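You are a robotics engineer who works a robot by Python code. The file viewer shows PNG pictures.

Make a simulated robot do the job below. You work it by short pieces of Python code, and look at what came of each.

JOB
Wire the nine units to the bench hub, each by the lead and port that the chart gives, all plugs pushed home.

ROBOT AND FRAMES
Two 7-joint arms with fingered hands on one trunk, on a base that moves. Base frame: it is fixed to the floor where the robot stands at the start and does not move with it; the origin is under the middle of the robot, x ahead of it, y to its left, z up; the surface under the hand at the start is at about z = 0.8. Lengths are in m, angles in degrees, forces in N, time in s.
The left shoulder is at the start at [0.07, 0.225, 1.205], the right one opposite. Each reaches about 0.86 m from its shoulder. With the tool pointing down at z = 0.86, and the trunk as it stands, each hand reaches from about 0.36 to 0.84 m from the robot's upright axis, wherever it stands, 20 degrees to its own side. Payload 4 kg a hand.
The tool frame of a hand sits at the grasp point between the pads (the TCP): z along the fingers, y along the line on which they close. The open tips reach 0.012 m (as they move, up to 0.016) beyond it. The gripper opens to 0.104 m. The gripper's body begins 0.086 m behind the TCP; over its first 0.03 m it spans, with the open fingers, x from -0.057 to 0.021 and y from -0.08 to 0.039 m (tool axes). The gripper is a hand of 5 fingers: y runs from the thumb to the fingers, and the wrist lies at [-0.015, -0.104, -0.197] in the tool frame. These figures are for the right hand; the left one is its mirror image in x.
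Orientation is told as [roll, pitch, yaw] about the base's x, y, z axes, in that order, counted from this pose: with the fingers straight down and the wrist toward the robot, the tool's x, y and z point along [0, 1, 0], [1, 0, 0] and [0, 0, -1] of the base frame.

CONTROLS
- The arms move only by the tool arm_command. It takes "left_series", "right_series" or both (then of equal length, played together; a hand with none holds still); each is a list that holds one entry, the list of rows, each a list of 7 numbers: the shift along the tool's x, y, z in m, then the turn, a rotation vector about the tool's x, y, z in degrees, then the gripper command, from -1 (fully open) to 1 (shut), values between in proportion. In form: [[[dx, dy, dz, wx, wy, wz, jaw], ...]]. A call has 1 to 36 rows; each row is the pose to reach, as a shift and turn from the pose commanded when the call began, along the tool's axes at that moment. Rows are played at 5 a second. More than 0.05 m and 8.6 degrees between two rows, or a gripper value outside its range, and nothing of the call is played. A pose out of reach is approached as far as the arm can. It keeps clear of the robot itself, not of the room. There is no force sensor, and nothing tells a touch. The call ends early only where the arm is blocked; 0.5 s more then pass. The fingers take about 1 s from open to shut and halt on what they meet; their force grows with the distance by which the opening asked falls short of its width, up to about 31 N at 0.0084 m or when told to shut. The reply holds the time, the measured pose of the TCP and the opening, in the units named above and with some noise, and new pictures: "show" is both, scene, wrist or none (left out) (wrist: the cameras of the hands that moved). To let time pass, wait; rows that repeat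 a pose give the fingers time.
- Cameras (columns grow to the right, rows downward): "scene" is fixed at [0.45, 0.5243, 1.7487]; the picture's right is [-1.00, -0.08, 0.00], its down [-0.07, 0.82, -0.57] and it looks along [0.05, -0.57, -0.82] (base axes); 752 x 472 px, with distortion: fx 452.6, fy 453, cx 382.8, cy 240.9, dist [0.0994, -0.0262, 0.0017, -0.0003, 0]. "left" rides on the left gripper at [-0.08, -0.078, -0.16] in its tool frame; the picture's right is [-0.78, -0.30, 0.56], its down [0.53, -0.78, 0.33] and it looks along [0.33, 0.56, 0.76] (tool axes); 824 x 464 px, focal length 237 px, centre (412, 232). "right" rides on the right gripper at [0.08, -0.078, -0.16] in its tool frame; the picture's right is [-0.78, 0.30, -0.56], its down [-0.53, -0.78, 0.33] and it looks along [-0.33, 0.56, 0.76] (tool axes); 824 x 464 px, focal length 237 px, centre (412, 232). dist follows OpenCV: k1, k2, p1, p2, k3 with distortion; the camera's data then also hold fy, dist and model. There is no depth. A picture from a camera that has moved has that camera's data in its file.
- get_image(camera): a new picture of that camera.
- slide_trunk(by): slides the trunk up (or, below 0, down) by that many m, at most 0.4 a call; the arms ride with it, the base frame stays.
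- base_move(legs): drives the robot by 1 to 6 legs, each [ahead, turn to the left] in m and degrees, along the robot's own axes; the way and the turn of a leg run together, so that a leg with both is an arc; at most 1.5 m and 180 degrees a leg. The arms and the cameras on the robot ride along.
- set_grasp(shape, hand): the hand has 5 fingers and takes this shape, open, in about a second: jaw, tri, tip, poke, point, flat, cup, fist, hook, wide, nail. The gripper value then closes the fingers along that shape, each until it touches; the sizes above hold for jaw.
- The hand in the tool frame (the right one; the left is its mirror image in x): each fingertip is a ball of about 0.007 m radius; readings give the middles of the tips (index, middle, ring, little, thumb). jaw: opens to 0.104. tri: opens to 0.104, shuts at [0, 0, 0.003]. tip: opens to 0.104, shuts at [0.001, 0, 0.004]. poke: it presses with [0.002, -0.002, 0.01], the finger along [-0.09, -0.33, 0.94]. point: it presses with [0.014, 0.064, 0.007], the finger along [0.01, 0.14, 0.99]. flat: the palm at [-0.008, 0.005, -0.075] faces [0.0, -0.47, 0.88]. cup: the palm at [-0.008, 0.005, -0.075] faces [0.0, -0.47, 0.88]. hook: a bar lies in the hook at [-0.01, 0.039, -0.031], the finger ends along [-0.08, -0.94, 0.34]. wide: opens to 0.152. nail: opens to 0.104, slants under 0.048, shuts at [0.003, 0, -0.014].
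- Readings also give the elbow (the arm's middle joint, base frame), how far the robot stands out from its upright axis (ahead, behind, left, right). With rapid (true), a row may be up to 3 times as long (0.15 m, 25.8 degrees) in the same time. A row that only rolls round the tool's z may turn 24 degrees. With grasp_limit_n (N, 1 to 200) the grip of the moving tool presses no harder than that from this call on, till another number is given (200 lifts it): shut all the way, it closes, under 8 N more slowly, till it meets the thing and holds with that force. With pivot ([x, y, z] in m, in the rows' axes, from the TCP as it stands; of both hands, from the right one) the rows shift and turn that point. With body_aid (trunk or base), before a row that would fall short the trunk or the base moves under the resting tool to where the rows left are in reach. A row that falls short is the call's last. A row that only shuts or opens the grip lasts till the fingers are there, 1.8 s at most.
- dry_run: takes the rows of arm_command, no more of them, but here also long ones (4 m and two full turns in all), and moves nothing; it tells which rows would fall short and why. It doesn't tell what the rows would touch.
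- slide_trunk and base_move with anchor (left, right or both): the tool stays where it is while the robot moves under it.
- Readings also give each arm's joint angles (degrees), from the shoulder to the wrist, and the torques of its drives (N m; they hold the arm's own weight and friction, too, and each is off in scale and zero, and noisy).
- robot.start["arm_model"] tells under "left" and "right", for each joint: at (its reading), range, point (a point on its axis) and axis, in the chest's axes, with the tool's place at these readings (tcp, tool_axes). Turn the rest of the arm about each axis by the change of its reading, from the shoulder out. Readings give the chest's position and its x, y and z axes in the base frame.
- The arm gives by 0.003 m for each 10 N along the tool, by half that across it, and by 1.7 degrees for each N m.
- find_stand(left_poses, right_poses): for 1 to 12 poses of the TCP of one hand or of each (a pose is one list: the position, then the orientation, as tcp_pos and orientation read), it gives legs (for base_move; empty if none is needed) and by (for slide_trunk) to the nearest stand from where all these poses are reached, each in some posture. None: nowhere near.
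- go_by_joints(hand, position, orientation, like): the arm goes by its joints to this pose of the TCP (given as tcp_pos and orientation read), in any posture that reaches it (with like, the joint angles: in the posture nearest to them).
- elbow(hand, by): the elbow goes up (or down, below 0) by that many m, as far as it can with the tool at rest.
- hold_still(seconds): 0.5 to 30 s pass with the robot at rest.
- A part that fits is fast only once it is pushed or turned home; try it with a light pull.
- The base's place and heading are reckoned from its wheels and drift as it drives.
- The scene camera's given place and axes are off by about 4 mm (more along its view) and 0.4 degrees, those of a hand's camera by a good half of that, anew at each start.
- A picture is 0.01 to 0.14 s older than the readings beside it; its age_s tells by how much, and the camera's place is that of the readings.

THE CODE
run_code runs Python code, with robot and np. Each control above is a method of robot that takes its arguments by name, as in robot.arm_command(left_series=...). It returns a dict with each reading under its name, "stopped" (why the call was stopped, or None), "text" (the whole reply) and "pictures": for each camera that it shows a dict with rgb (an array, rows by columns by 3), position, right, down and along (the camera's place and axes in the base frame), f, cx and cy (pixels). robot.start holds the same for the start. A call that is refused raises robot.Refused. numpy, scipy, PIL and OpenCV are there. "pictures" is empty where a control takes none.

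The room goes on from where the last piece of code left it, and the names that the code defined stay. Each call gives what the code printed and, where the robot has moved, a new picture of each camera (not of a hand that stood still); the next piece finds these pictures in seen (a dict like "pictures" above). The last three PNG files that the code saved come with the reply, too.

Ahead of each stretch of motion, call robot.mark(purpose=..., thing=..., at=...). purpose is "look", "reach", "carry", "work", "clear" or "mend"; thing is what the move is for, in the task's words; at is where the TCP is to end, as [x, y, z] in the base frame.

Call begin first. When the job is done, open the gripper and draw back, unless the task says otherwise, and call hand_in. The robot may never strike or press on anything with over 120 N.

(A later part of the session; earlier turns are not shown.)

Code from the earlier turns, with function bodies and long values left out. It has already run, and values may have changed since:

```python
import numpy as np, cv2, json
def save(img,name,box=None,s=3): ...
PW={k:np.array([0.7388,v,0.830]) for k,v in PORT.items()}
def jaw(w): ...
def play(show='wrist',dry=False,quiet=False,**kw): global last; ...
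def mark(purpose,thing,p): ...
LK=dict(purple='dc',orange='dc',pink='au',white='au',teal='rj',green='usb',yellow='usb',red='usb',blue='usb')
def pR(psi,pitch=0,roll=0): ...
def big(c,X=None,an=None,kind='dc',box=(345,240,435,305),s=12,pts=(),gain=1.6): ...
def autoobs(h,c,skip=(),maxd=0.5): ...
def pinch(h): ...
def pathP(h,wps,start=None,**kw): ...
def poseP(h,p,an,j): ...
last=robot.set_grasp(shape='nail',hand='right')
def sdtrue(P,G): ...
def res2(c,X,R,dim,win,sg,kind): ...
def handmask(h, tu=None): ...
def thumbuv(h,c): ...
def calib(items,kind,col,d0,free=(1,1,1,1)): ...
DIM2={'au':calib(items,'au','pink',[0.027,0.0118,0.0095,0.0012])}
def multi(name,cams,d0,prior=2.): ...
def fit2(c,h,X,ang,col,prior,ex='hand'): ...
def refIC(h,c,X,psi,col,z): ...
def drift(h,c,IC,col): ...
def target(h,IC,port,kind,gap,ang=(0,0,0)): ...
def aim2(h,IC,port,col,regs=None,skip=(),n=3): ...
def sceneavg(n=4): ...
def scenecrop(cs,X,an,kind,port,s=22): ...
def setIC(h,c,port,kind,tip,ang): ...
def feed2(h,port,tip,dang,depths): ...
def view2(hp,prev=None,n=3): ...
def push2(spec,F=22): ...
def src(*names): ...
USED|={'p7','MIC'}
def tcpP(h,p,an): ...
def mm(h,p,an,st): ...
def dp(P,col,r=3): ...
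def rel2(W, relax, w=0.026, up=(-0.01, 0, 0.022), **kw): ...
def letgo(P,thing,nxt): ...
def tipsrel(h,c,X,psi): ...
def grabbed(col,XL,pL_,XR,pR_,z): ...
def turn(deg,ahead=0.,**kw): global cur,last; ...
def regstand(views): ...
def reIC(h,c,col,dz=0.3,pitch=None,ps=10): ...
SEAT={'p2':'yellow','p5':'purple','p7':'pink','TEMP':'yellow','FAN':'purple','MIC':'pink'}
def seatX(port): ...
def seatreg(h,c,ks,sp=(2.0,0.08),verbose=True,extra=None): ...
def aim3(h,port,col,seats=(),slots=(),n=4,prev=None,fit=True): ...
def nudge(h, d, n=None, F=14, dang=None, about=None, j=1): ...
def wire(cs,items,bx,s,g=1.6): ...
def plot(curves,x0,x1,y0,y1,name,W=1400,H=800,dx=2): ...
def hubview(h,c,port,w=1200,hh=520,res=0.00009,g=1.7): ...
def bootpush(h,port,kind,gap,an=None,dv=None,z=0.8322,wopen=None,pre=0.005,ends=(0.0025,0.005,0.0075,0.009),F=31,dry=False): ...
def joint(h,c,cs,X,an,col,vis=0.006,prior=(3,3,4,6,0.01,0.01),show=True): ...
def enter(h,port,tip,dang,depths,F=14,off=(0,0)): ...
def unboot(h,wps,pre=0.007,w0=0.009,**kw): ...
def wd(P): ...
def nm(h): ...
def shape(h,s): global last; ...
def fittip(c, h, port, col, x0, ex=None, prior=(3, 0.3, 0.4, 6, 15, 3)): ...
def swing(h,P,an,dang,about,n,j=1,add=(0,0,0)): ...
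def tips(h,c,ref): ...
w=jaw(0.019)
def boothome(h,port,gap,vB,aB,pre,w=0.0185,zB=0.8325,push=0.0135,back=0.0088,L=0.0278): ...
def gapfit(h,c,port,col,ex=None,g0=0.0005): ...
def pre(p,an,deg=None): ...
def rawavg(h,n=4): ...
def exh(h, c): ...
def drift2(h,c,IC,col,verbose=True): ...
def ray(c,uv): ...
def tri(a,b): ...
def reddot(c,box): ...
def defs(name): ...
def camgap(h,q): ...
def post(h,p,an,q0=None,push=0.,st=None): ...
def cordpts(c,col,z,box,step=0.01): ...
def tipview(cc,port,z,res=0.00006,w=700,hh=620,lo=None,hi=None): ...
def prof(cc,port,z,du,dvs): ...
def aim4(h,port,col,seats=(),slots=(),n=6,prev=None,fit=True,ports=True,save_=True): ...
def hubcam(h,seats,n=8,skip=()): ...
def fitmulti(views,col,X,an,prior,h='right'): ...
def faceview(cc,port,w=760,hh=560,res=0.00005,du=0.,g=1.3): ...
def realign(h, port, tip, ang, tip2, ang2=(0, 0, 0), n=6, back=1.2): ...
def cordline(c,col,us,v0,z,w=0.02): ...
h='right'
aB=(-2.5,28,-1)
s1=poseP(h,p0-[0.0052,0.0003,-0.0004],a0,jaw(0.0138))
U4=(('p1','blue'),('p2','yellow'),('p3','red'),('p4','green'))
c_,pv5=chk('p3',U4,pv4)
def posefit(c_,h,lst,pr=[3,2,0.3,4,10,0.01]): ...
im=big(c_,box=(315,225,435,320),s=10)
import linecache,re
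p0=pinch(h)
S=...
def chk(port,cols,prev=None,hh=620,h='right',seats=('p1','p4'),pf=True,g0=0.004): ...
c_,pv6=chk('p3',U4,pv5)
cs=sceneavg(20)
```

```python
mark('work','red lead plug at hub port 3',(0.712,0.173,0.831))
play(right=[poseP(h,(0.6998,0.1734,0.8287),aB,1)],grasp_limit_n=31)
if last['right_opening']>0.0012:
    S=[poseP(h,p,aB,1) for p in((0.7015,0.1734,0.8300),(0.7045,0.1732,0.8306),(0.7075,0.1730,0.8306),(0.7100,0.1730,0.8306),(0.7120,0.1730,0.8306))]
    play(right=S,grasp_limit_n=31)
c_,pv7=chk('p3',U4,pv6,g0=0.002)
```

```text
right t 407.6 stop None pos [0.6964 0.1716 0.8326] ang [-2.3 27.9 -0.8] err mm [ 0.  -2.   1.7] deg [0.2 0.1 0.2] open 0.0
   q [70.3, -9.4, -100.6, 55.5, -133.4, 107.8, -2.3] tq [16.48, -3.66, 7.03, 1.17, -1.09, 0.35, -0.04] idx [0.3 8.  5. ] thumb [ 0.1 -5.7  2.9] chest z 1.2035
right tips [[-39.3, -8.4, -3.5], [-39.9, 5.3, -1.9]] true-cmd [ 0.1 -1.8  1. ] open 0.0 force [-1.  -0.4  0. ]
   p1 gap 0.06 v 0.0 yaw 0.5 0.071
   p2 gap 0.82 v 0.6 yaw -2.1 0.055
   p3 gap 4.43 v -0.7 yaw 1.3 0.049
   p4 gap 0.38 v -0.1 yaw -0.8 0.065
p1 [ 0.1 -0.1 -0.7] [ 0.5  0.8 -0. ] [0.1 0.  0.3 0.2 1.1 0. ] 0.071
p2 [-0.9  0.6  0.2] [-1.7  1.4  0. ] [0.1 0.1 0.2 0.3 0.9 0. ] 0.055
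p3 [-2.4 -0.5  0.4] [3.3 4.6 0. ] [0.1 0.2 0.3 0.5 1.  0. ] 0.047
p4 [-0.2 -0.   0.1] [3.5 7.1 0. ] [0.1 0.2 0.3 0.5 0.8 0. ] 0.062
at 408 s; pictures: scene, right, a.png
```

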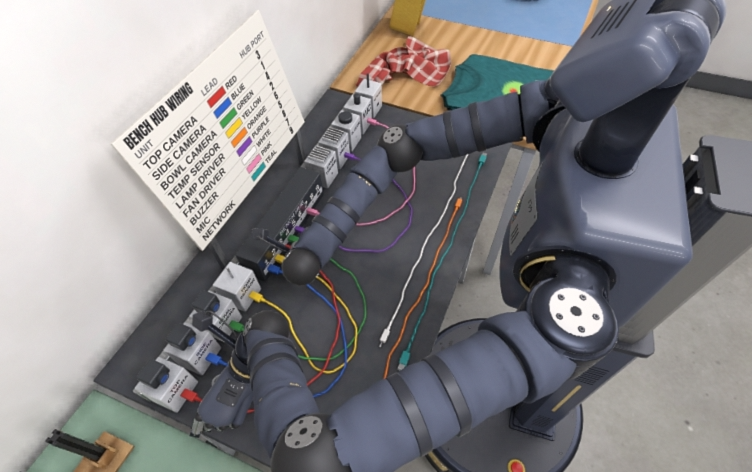

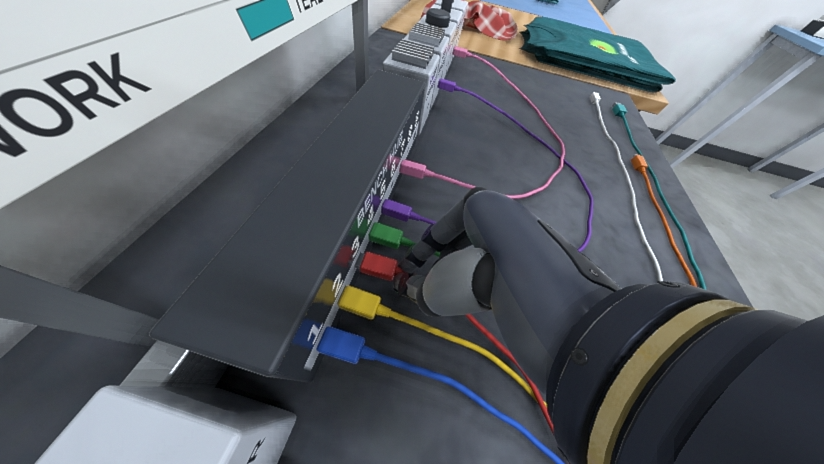

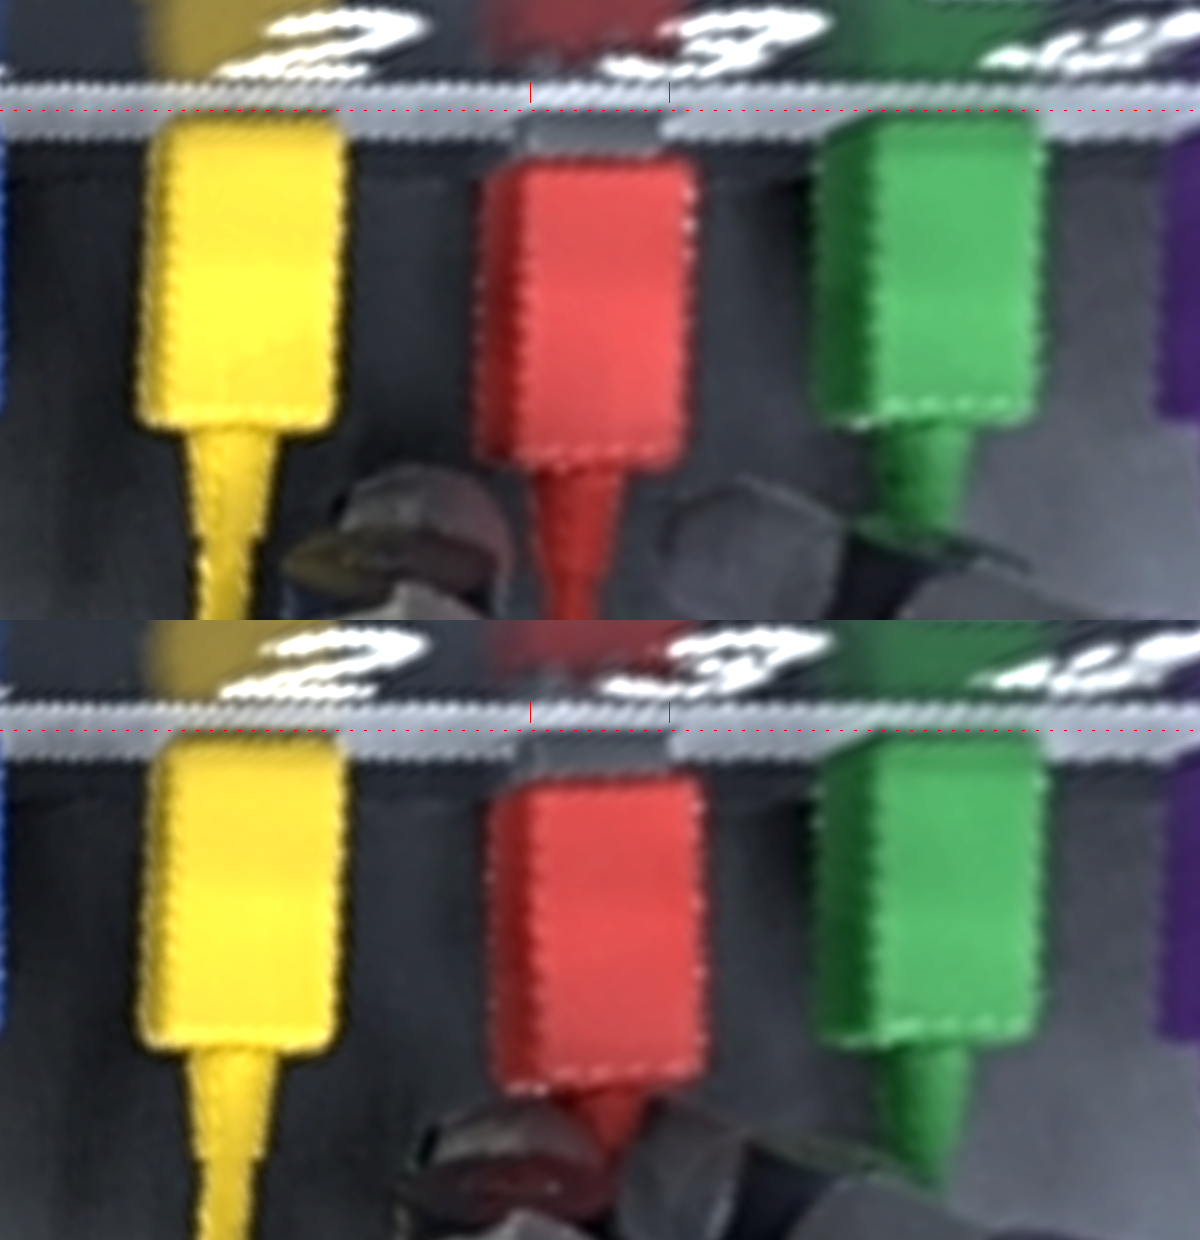

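```python
S=[poseP(h,p,aB,1) for p in((0.7012,0.1738,0.8298),(0.7040,0.1738,0.8305),(0.7065,0.1735,0.8305),(0.7085,0.1732,0.8305))]
play(right=S,grasp_limit_n=31)
c_,pv8=chk('p3',U4,pv7,g0=0.003)
```

```text
right t 408.9 stop None pos [0.6994 0.1727 0.8345] ang [-2.6 27.8 -0.9] err mm [-5.7 -0.7  1.8] deg [ 0.1  0.2 -0.2] open 0.0
   q [70.5, -10.0, -100.5, 53.7, -133.1, 107.1, -3.5] tq [19.6, -1.51, 6.99, -0.06, -3.27, -0.42, 0.1] idx [ 0.4 10.8  6.2] thumb [-3.2 -2.2  0.8] chest z 1.2036
right tips [[-34.7, -11.0, -3.3], [-39.9, 2.2, -0.4]] true-cmd [-4.5 -1.3  0.4] open 0.0 force [-10.4  -1.7  -0.7]
   p1 gap 0.16 v 0.0 yaw 0.2 0.077
   p2 gap 0.85 v 0.6 yaw -2.0 0.055
   p3 gap 3.89 v -3.1 yaw 7.8 0.05
   p4 gap 0.46 v -0.0 yaw -0.8 0.073
p1 [-0.1 -0.  -0.3] [ 0.1 -0.7 -0. ] [0.  0.  0.3 0.2 1.1 0. ] 0.077
p2 [-0.9  0.8  0.6] [-1.8  0.8  0. ] [0.1 0.1 0.3 0.3 0.9 0. ] 0.055
p3 [-1.2 -2.4  1.6] [ 7.5 -0.8  0. ] [0.1 0.2 0.5 0.5 1.  0. ] 0.048
p4 [-0.3  0.   0.1] [4.  7.7 0. ] [0.1 0.2 0.3 0.5 0.8 0. ] 0.067
at 409 s; pictures: scene, right, a.png
```

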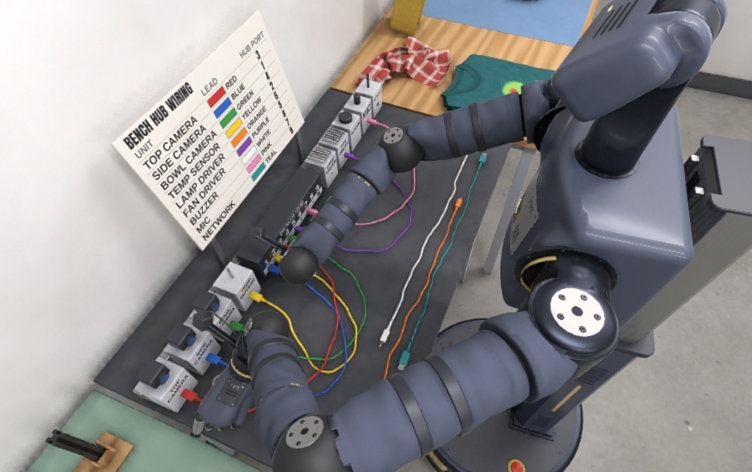

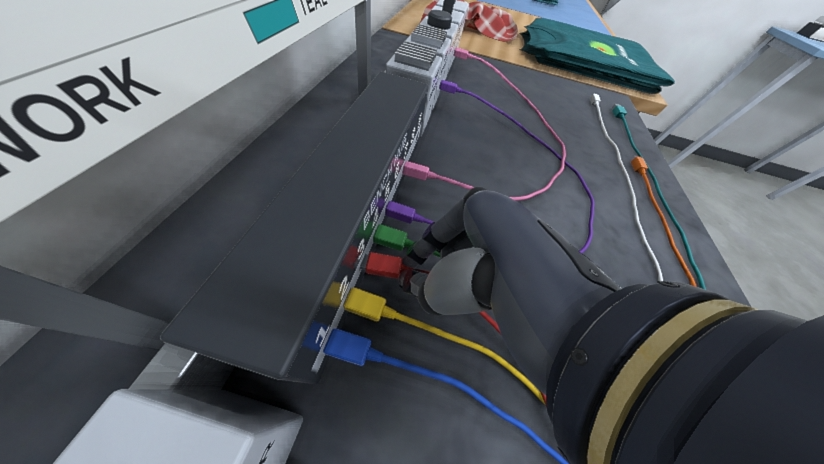

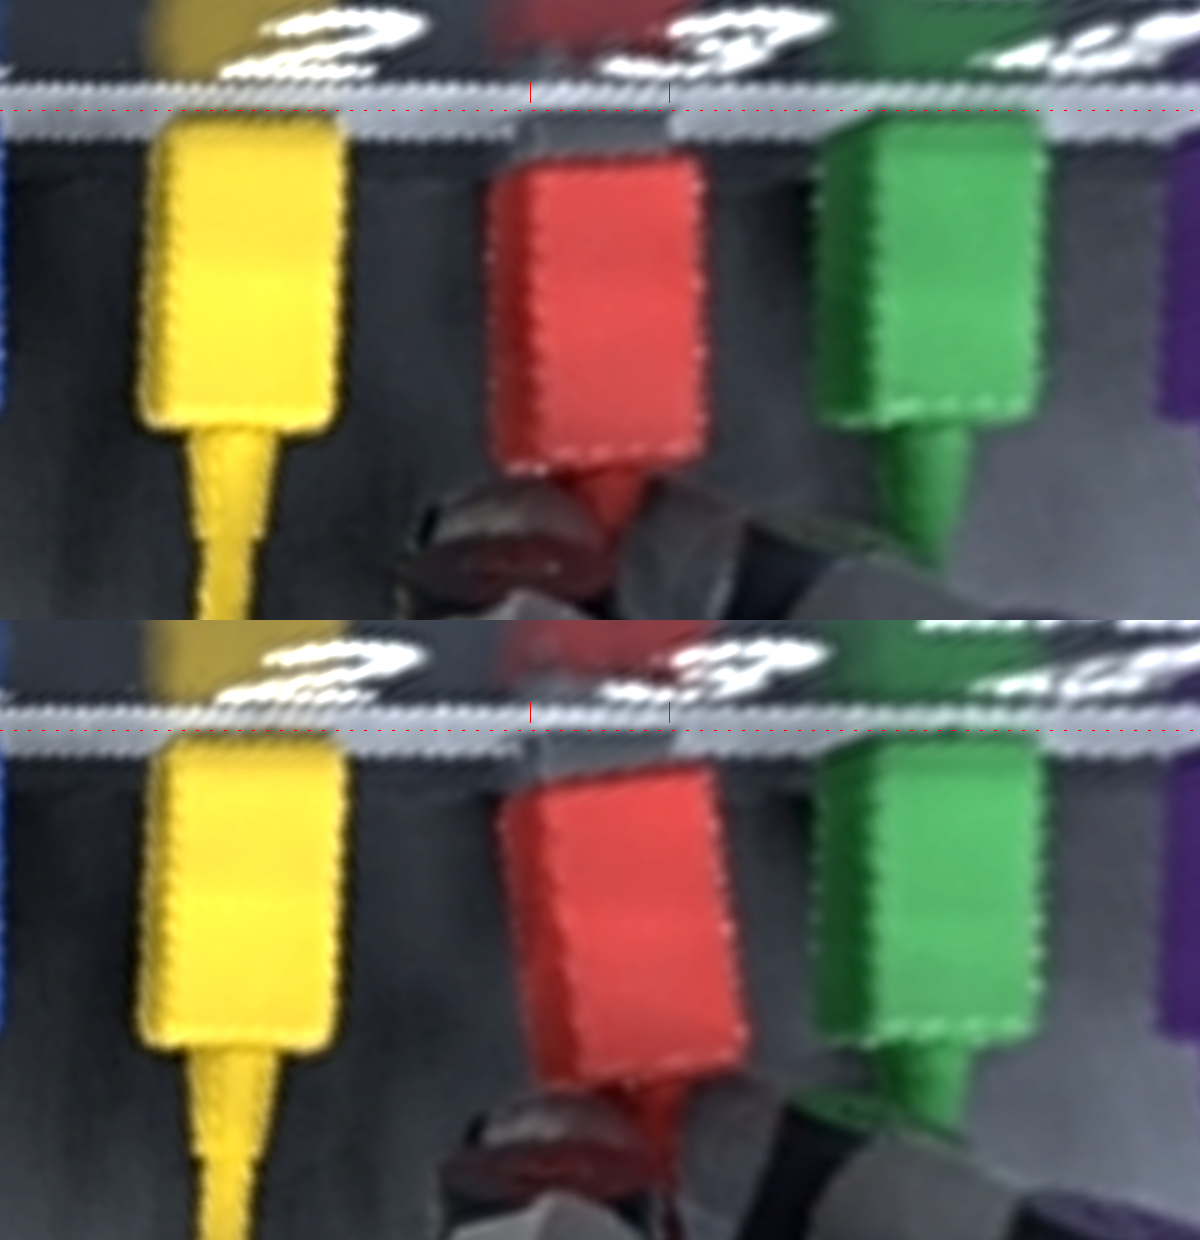

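```python
j5=jaw(0.0005); print(j5)
S=[poseP(h,p,aB,j5) for p in((0.7060,0.1740,0.8305),(0.7060,0.1742,0.8305),(0.7075,0.1742,0.8305),(0.7095,0.1740,0.8305))]
play(right=S,grasp_limit_n=31)
c_,pv9=chk('p3',U4,pv8,g0=0.003)
```

```text
0.9903846153846154
right t 410.0 stop None pos [0.7    0.1733 0.8354] ang [-2.6 27.7 -0.9] err mm [-6.1 -0.9  2.7] deg [ 0.1  0.3 -0.2] open 0.0
   q [70.6, -10.2, -100.5, 53.2, -133.0, 107.1, -3.7] tq [19.84, -2.36, 7.06, -0.26, -3.8, -0.77, 0.11] idx [ 0.7 11.8  6.3] thumb [-3.7 -1.3  0.8] chest z 1.2037
right tips [[-34.1, -11.5, -1.7], [-40.0, 1.9, 0.9]] true-cmd [-5.1 -1.6  1.9] open 0.0 force [-12.4  -3.   -0.9]
   p1 gap 0.11 v 0.0 yaw 0.2 0.081
   p2 gap 0.82 v 0.5 yaw -2.0 0.06
   p3 gap 3.55 v -3.5 yaw 8.6 0.052
   p4 gap 0.37 v -0.3 yaw -0.8 0.071
p1 [ 0.  -0.1 -1. ] [ 0.1 -1.2 -0. ] [0.1 0.  0.3 0.2 1.1 0. ] 0.08
p2 [-0.9  0.6  0.4] [-1.8  0.7  0. ] [0.  0.1 0.3 0.3 0.9 0. ] 0.06
p3 [-1.1 -2.2  2.8] [ 6.8 -4.2  0. ] [0.1 0.2 0.5 0.5 1.  0. ] 0.047
p4 [-0.2 -0.2  0. ] [3. 6. 0.] [0.1 0.2 0.3 0.5 0.8 0. ] 0.068
at 410 s; pictures: scene, a.png
```

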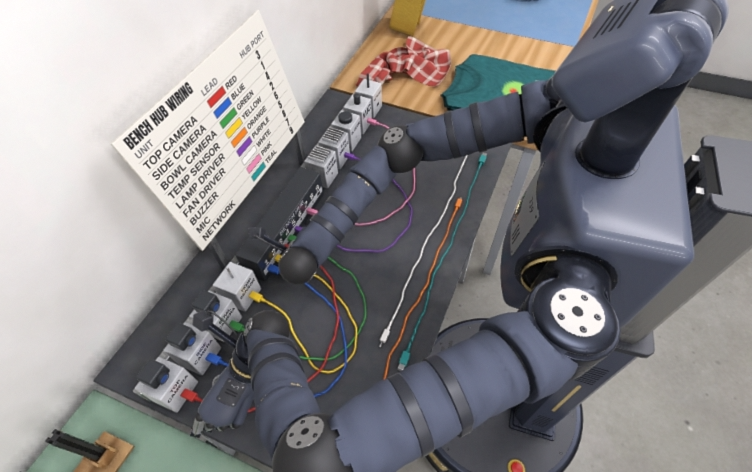

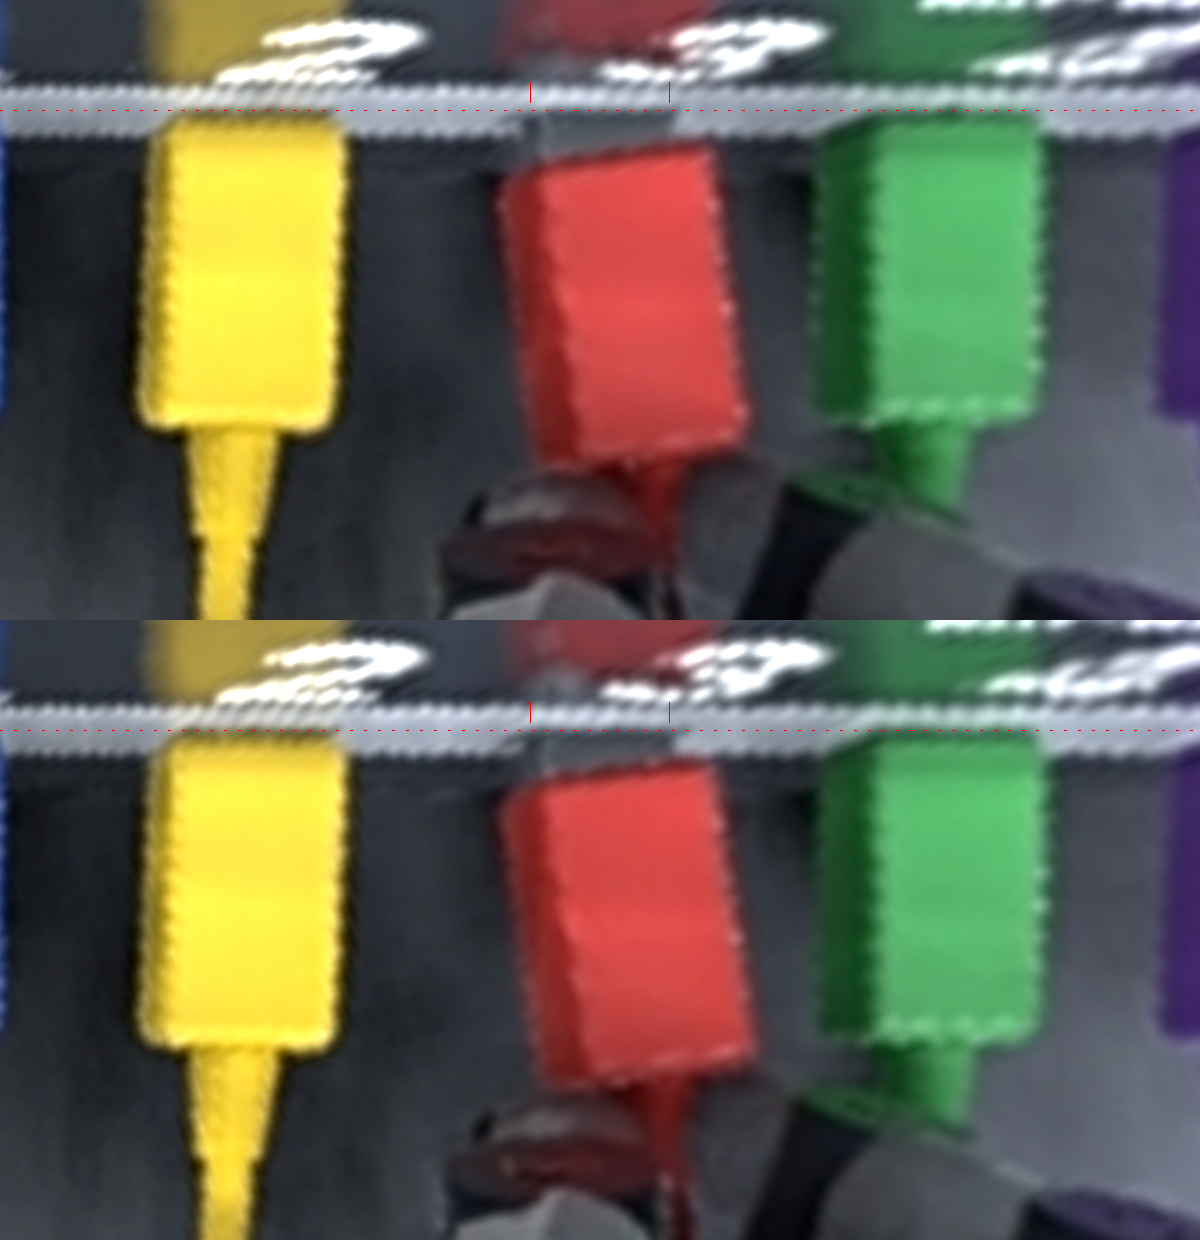

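```python
aC=(-7,28,-1)
S=[poseP(h,p,a_,j5) for p,a_ in(((0.7085,0.1752,0.8298),(-4,28,-1)),((0.7085,0.1764,0.8291),(-5.5,28,-1)),((0.7090,0.1774,0.8287),aC),((0.7095,0.1778,0.8287),aC))]
play(right=S,grasp_limit_n=31)
c_,pv10=chk('p3',U4,pv9,g0=0.003)
```

```text
right t 411.1 stop None pos [0.7007 0.1759 0.8316] ang [-7.2 27.8 -1.1] err mm [-5.5 -2.3  0.7] deg [-0.1  0.2 -0.3] open 0.0
   q [69.8, -13.9, -99.9, 45.9, -132.3, 107.5, -2.9] tq [19.1, -3.0, 5.87, 0.24, -3.11, -0.63, 0.03] idx [ 0.7 11.8  6.3] thumb [-3.7 -1.3  0.8] chest z 1.2036
right tips [[-34.3, -8.0, -3.3], [-39.1, 5.8, -0.8]] true-cmd [-4.3 -1.9  2. ] open 0.0 force [-9.8 -2.2 -0.3]
   p1 gap 0.05 v 0.1 yaw 0.1 0.07
   p2 gap 0.61 v 0.5 yaw -2.2 0.056
   p3 gap 3.4 v -1.6 yaw 2.6 0.049
   p4 gap 0.18 v -0.8 yaw -1.0 0.071
p1 [-0.   0.1 -0.1] [-0.2 -2.4 -0. ] [0.  0.  0.2 0.2 1.  0. ] 0.07
p2 [-0.8  1.1  1.8] [-2.2  0.4 -0. ] [0.  0.1 0.3 0.3 0.9 0. ] 0.055
p3 [-0.3 -1.3  0.4] [4.1 3.3 0. ] [0.1 0.2 0.3 0.5 1.  0. ] 0.048
p4 [-0.1 -0.7  0.2] [2.  4.5 0. ] [0.1 0.2 0.3 0.5 0.7 0. ] 0.067
at 411 s; pictures: scene, right, a.png
```

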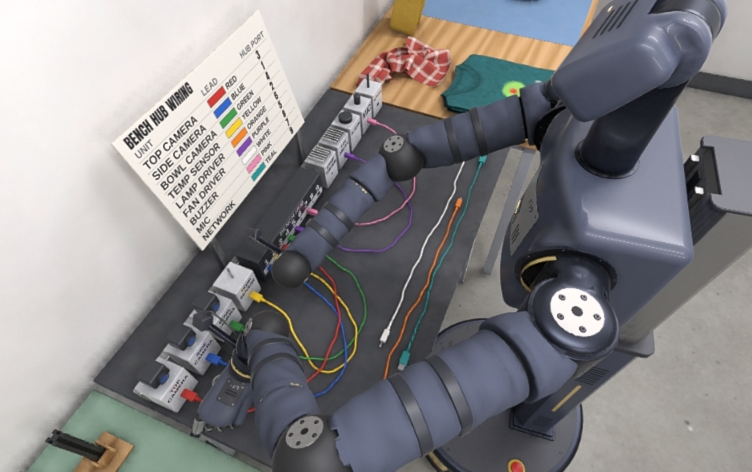

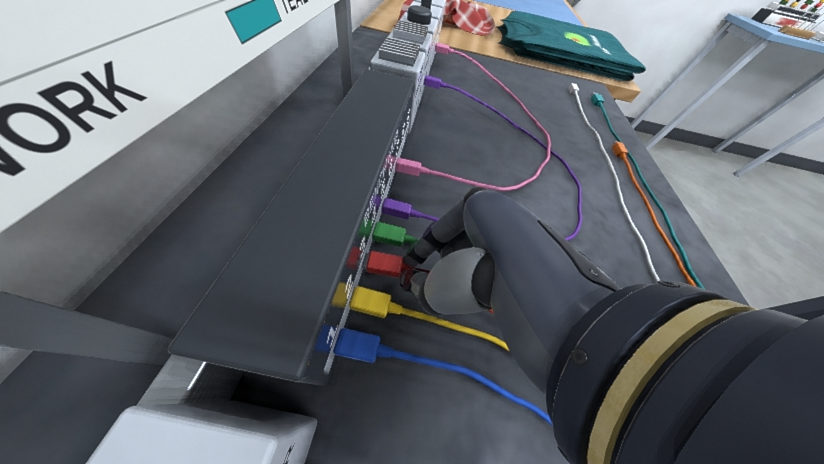

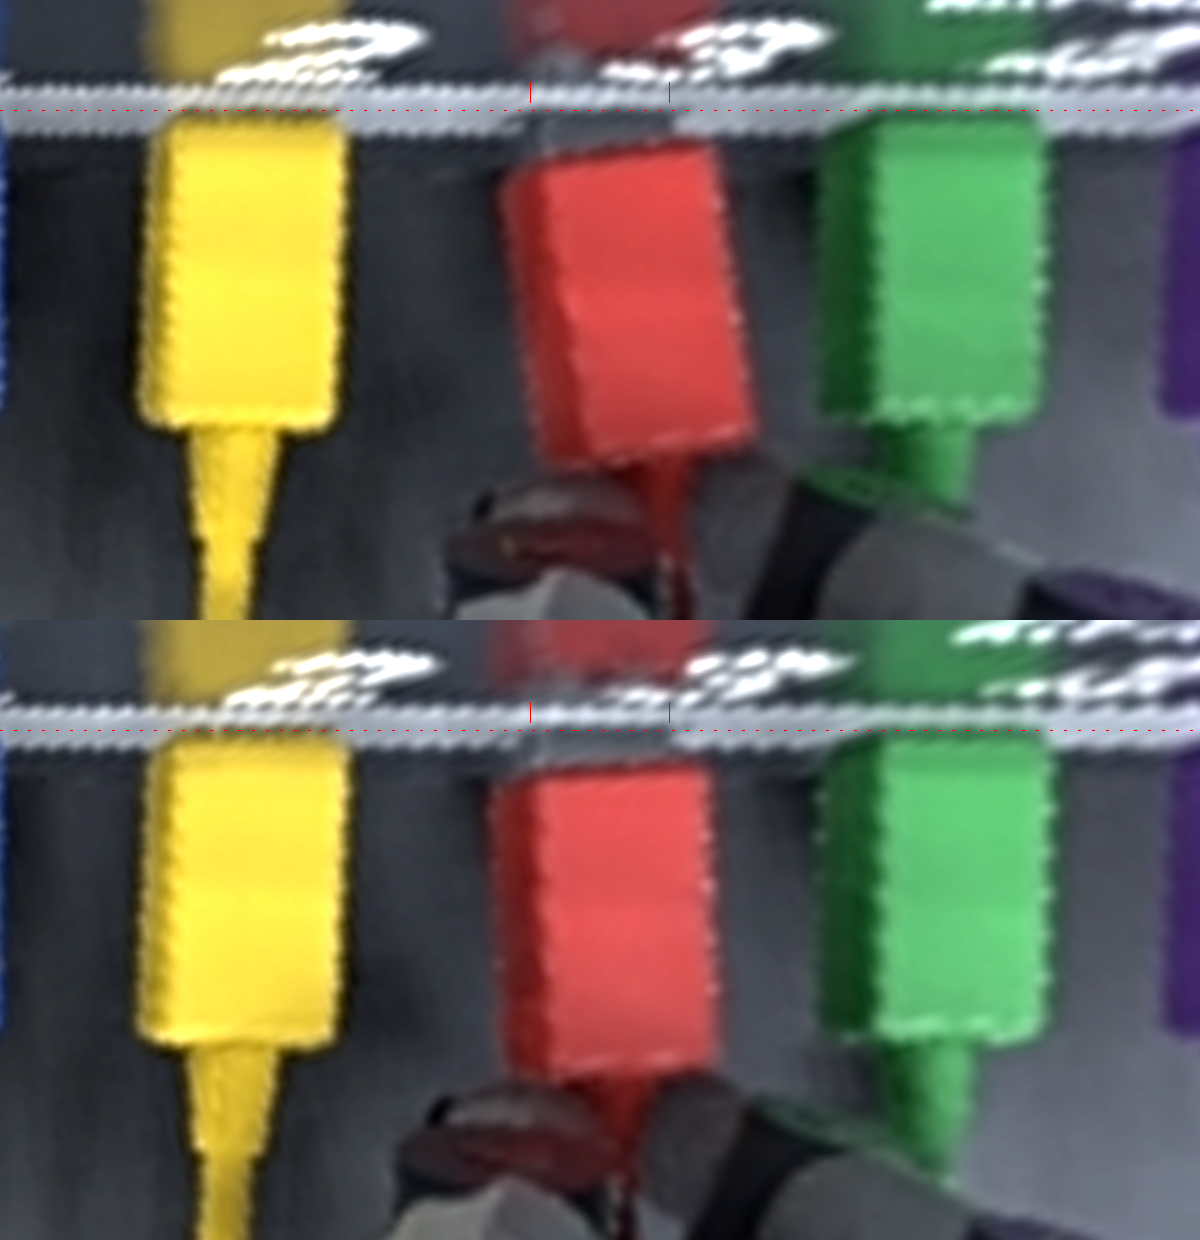

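```python
S=[poseP(h,p,aC,j5) for p in((0.7095,0.1788,0.8287),(0.7105,0.1794,0.8287),(0.7120,0.1794,0.8286),(0.7135,0.1794,0.8285))]
play(right=S,grasp_limit_n=31)
c_,pv11=chk('p3',U4,pv10,g0=0.002)
```

```text
right t 412.3 stop None pos [0.7043 0.1771 0.8323] ang [-7.3 27.8 -1.1] err mm [-5.8 -2.7  1.6] deg [-0.1  0.2 -0.4] open 0.0
   q [69.8, -14.9, -100.0, 43.5, -132.3, 106.7, -4.0] tq [20.37, -2.35, 5.47, -0.3, -3.81, -0.81, 0.08] idx [ 0.7 11.8  6.3] thumb [-3.7 -1.3  0.8] chest z 1.2036
right tips [[-30.7, -6.3, -4.1], [-35.5, 7.6, -1.6]] true-cmd [-4.7 -1.8  1.4] open 0.0 force [-12.6  -2.1  -1. ]
   p1 gap 0.11 v 0.0 yaw -0.1 0.073
   p2 gap 0.55 v 0.7 yaw -2.9 0.065
   p3 gap 0.2 v -0.5 yaw 0.5 0.063
   p4 gap 0.34 v -0.3 yaw -0.9 0.074
p1 [-0.1  0.   0. ] [-0.6 -3.9 -0. ] [0.  0.  0.2 0.2 1.  0. ] 0.071
p2 [-0.4  1.3  1.9] [ 1.  13.4 -0. ] [0.  0.1 0.4 0.3 0.7 0. ] 0.055
p3 [ 1.8 -0.5  0. ] [0.8 0.6 0. ] [0.1 0.1 0.3 0.5 1.1 0. ] 0.063
p4 [-0.2 -0.3  0.1] [2.3 4.8 0. ] [0.1 0.2 0.3 0.5 0.7 0. ] 0.069
at 412 s; pictures: scene, right, a.png
```

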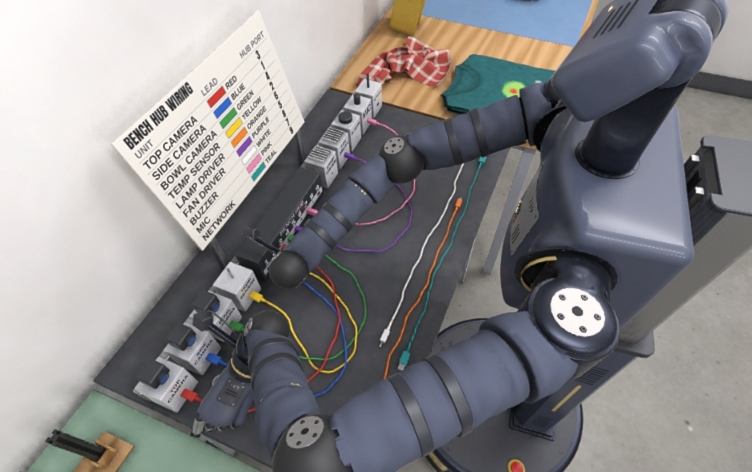

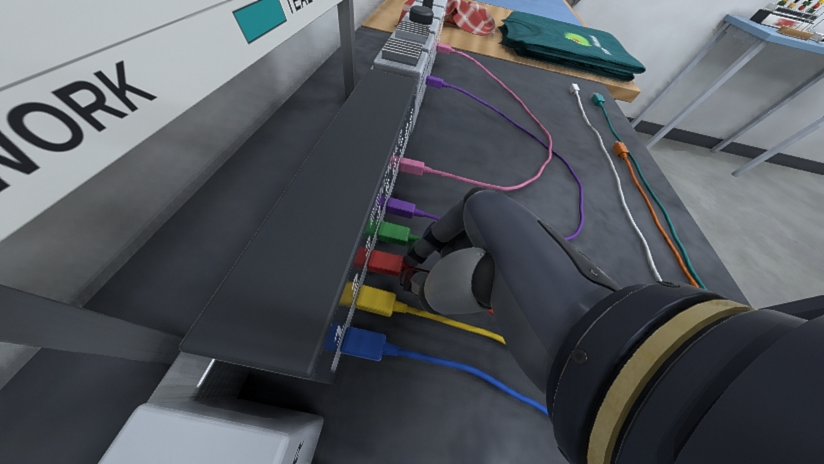

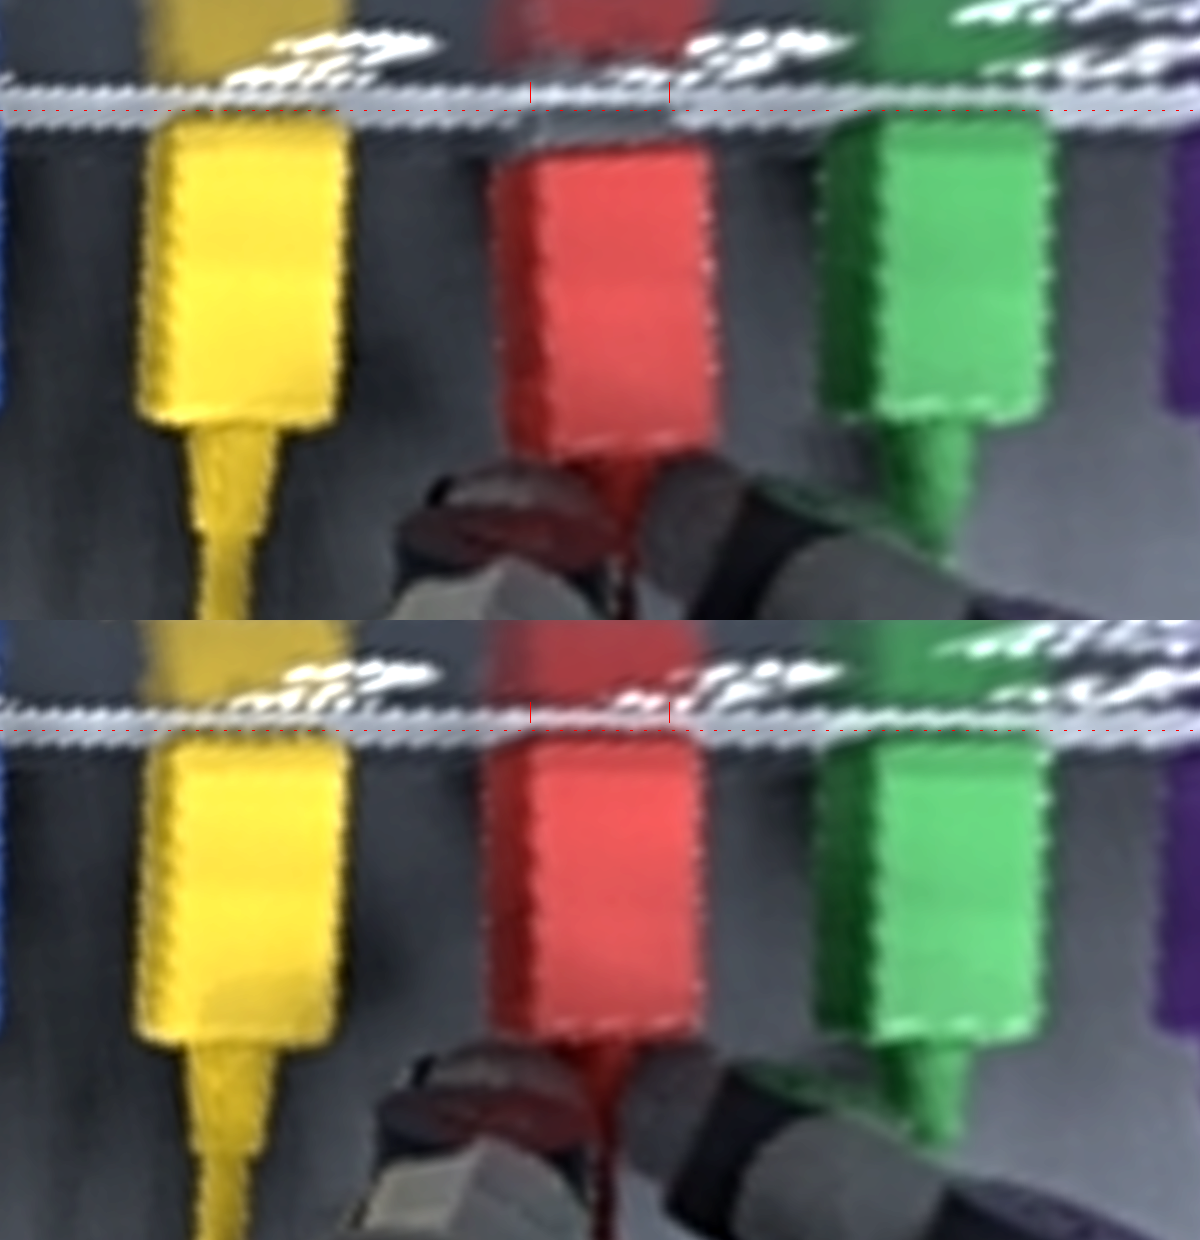

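```python
S=[poseP(h,p,aC,j5) for p in((0.7155,0.1792,0.8288),(0.7155,0.1792,0.8290),(0.7115,0.1784,0.8296),(0.7085,0.1778,0.8300),(0.7072,0.1776,0.8300))]
play(right=S,grasp_limit_n=31)
c_,pv12=chk('p3',U4,pv11,g0=0.0005,pf=False)
```

```text
right t 413.6 stop None pos [0.7051 0.1787 0.8324] ang [-7.2 28.2 -1. ] err mm [1.3 0.6 0.2] deg [-0.  -0.2 -0.2] open 0.0
   q [70.0, -13.9, -100.0, 45.7, -132.3, 107.2, -2.9] tq [17.15, -2.18, 5.68, 1.17, -1.59, 0.61, 0.02] idx [ 0.7 11.8  6.3] thumb [-2.9  0.3  1.3] chest z 1.2026
right tips [[-31.2, -6.9, -3.5], [-35.3, 5.2, -1.0]] true-cmd [ 1.  -0.7  0.5] open 0.0 force [-2.2  1.2 -0.9]
   p1 gap 0.07 v 0.1 yaw -0.0 0.076
   p2 gap 0.67 v 0.6 yaw -2.5 0.059
   p3 gap -0.1 v -1.0 yaw 2.5 0.062
   p4 gap 0.3 v -0.3 yaw -0.8 0.077
at 414 s; pictures: scene, a.png
```

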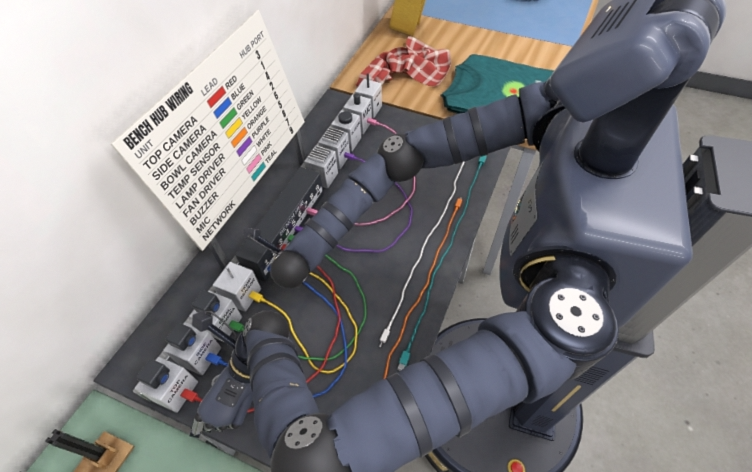

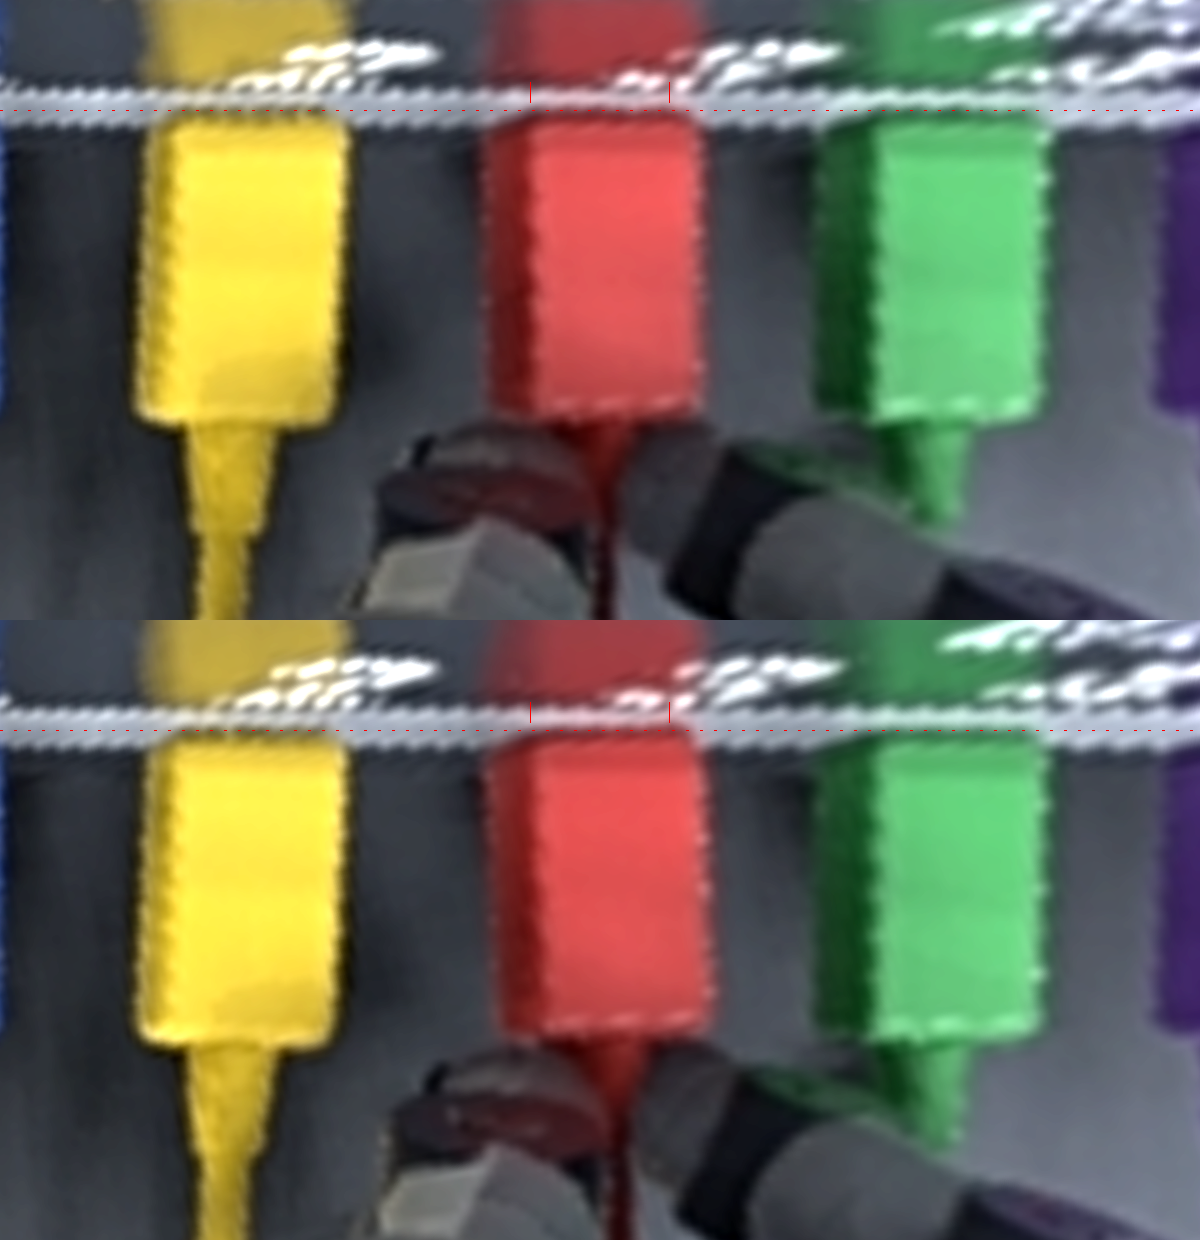

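```python
USED['p3']='red'; SEAT['p3']='red'; print(USED,SEAT)
aY=(-6,28,-1); w=jaw(0.012); vY=PW['p2'][1]+0.0018; uY=0.7040
s1=poseP(h,(0.7058,0.1756,0.8302),aC,w)
S=[s1]+pathP(h,[((0.7030,0.1765,0.8440),aC,w),((0.7020,0.190,0.8490),aY,w),((0.7028,vY,0.8440),aY,w),((uY,vY,0.8300),aY,w)],start=s1,vp=0.012)
print(len(S)); play(right=S,dry=True)
mark('reach','yellow lead plug at hub port 2',S[-1][0]); play(right=S,grasp_limit_n=16)
c_,pv13=chk('p2',U4,None,g0=0.0005,pf=False)
```

```text
Traceback (most recent call last):
  File "code313", line 1, in <module>
    USED['p3']='red'; SEAT['p3']='red'; print(USED,SEAT)
    ~~~~^^^^^^
TypeError: 'set' object does not support item assignment
at 414 s; pictures: none, as the robot has not moved
```

```python
print(USED,SEAT); USED.add('p3'); SEAT['p3']='red'
aY=(-6,28,-1); w=jaw(0.012); vY=PW['p2'][1]+0.0018; uY=0.7040
s1=poseP(h,(0.7058,0.1756,0.8302),aC,w)
S=[s1]+pathP(h,[((0.7030,0.1765,0.8440),aC,w),((0.7020,0.190,0.8490),aY,w),((0.7028,vY,0.8440),aY,w),((uY,vY,0.8300),aY,w)],start=s1,vp=0.012)
print(len(S)); d=play(right=S,dry=True)
if 'every row is in reach' in d['text']:
    mark('reach','yellow lead plug at hub port 2',S[-1][0]); play(right=S,grasp_limit_n=16)
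    c_,pv13=chk('p2',U4,None,g0=0.0005,pf=False)
```

```text
{'TEMP', 'TOP', 'p2', 'MIC', 'BOWL', 'p1', 'SIDE', 'p7', 'FAN', 'p5', 'p4'} {'p2': 'yellow', 'p5': 'purple', 'p7': 'pink', 'TEMP': 'yellow', 'FAN': 'purple', 'MIC': 'pink', 'p4': 'green', 'BOWL': 'green', 'p1': 'blue', 'SIDE': 'blue', 'TOP': 'red'}
8
8 rows: every row is in reach
right fingertips at the last pose, as now bent (base frame): [[0.728, -0.041, 0.828], [0.7, -0.012, 0.882], [0.684, -0.003, 0.88], [0.673, 0.004, 0.879], [0.728, -0.028, 0.831]]
right t 415.7 stop None pos [0.7006 0.2053 0.833 ] ang [-5.7 27.9 -1.1] err mm [ 0.  -0.   0.8] deg [-0.1  0.1  0.3] open 0.0128
   q [69.7, -20.1, -100.9, 37.4, -132.2, 105.2, -5.9] tq [16.26, -3.63, 4.95, 1.43, -0.88, 0.51, 0.02] idx [ 0.4 13.1  3.1] thumb [ -0.1 -14.1   3.9] chest z 1.2026
right tips [[-36.2, -11.5, 0.7], [-33.5, 15.6, -0.7]] true-cmd [ 0.8 -0.4  2.1] open 0.0128 force [-0.4  0.5  0.2]
   p1 gap 0.03 v 0.0 yaw 0.1 0.063
   p2 gap 0.65 v 0.6 yaw -3.0 0.066
   p3 gap 0.24 v -1.5 yaw 2.9 0.07
   p4 gap 0.35 v -0.2 yaw -1.2 0.073
at 416 s; pictures: scene, right, a.png
```

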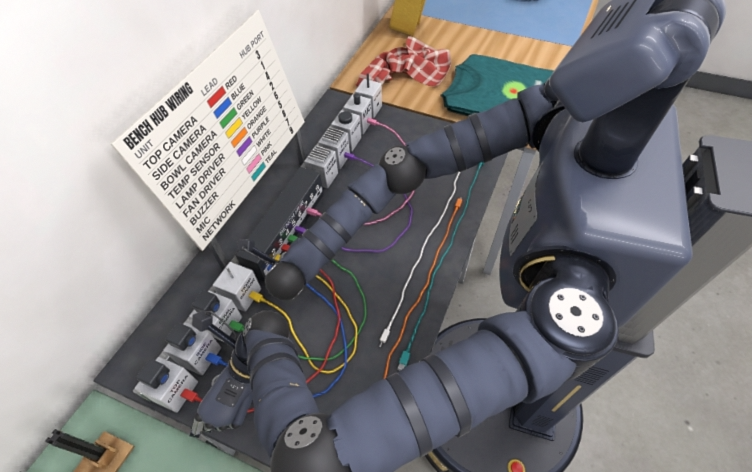

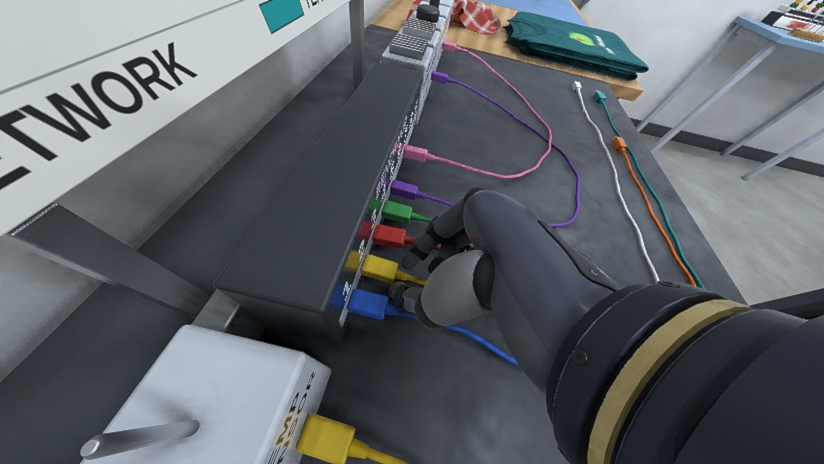

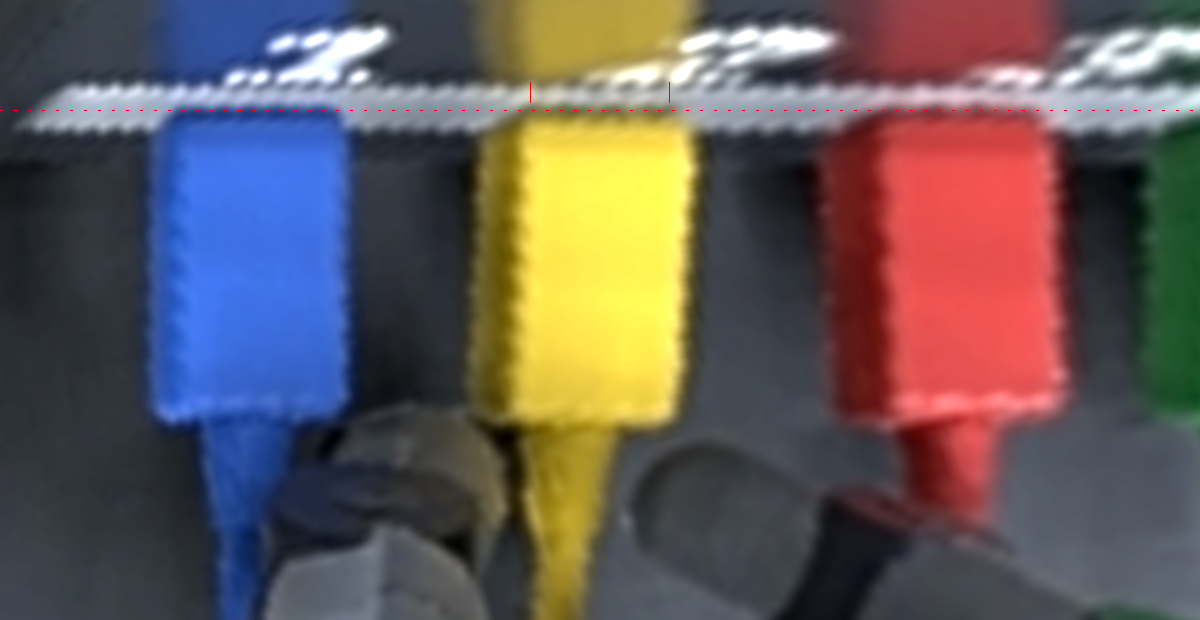

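```python
mark('work','yellow lead plug at hub port 2',(0.714,vY,0.829))
S=[poseP(h,p,aY,1) for p in((uY,vY,0.8300),(0.7060,vY-0.0006,0.8294),(0.7090,vY-0.0009,0.8290),(0.7118,vY-0.0009,0.8290),(0.7140,vY-0.0009,0.8290))]
play(right=S,grasp_limit_n=31)
c_,pv14=chk('p2',U4,pv13,g0=0.0005,pf=False)
```

```text
right t 417.0 stop None pos [0.7018 0.2052 0.8332] ang [-5.9 28.1 -1.1] err mm [-8.8  0.7  2. ] deg [-0.1 -0.1  0.1] open 0.0002
   q [69.7, -20.0, -101.0, 37.2, -132.2, 105.0, -6.0] tq [15.4, -4.16, 4.51, 1.07, -1.01, 0.29, -0.05] idx [  4.9 -12.6  -5.2] thumb [-6.4  7.  -3.9] chest z 1.2025
right tips [[-32.8, 14.2, 10.2], [-44.1, -4.5, 4.1]] true-cmd [-8.4  0.4  3.6] open 0.0002 force [-1.4  0.3  1.7]
   p1 gap 0.02 v 0.1 yaw -0.1 0.061
   p2 gap 0.99 v 0.6 yaw -2.8 0.073
   p3 gap 0.3 v -1.9 yaw 2.7 0.071
   p4 gap 0.25 v -0.8 yaw -1.4 0.072
at 417 s; pictures: scene, right, a.png
```

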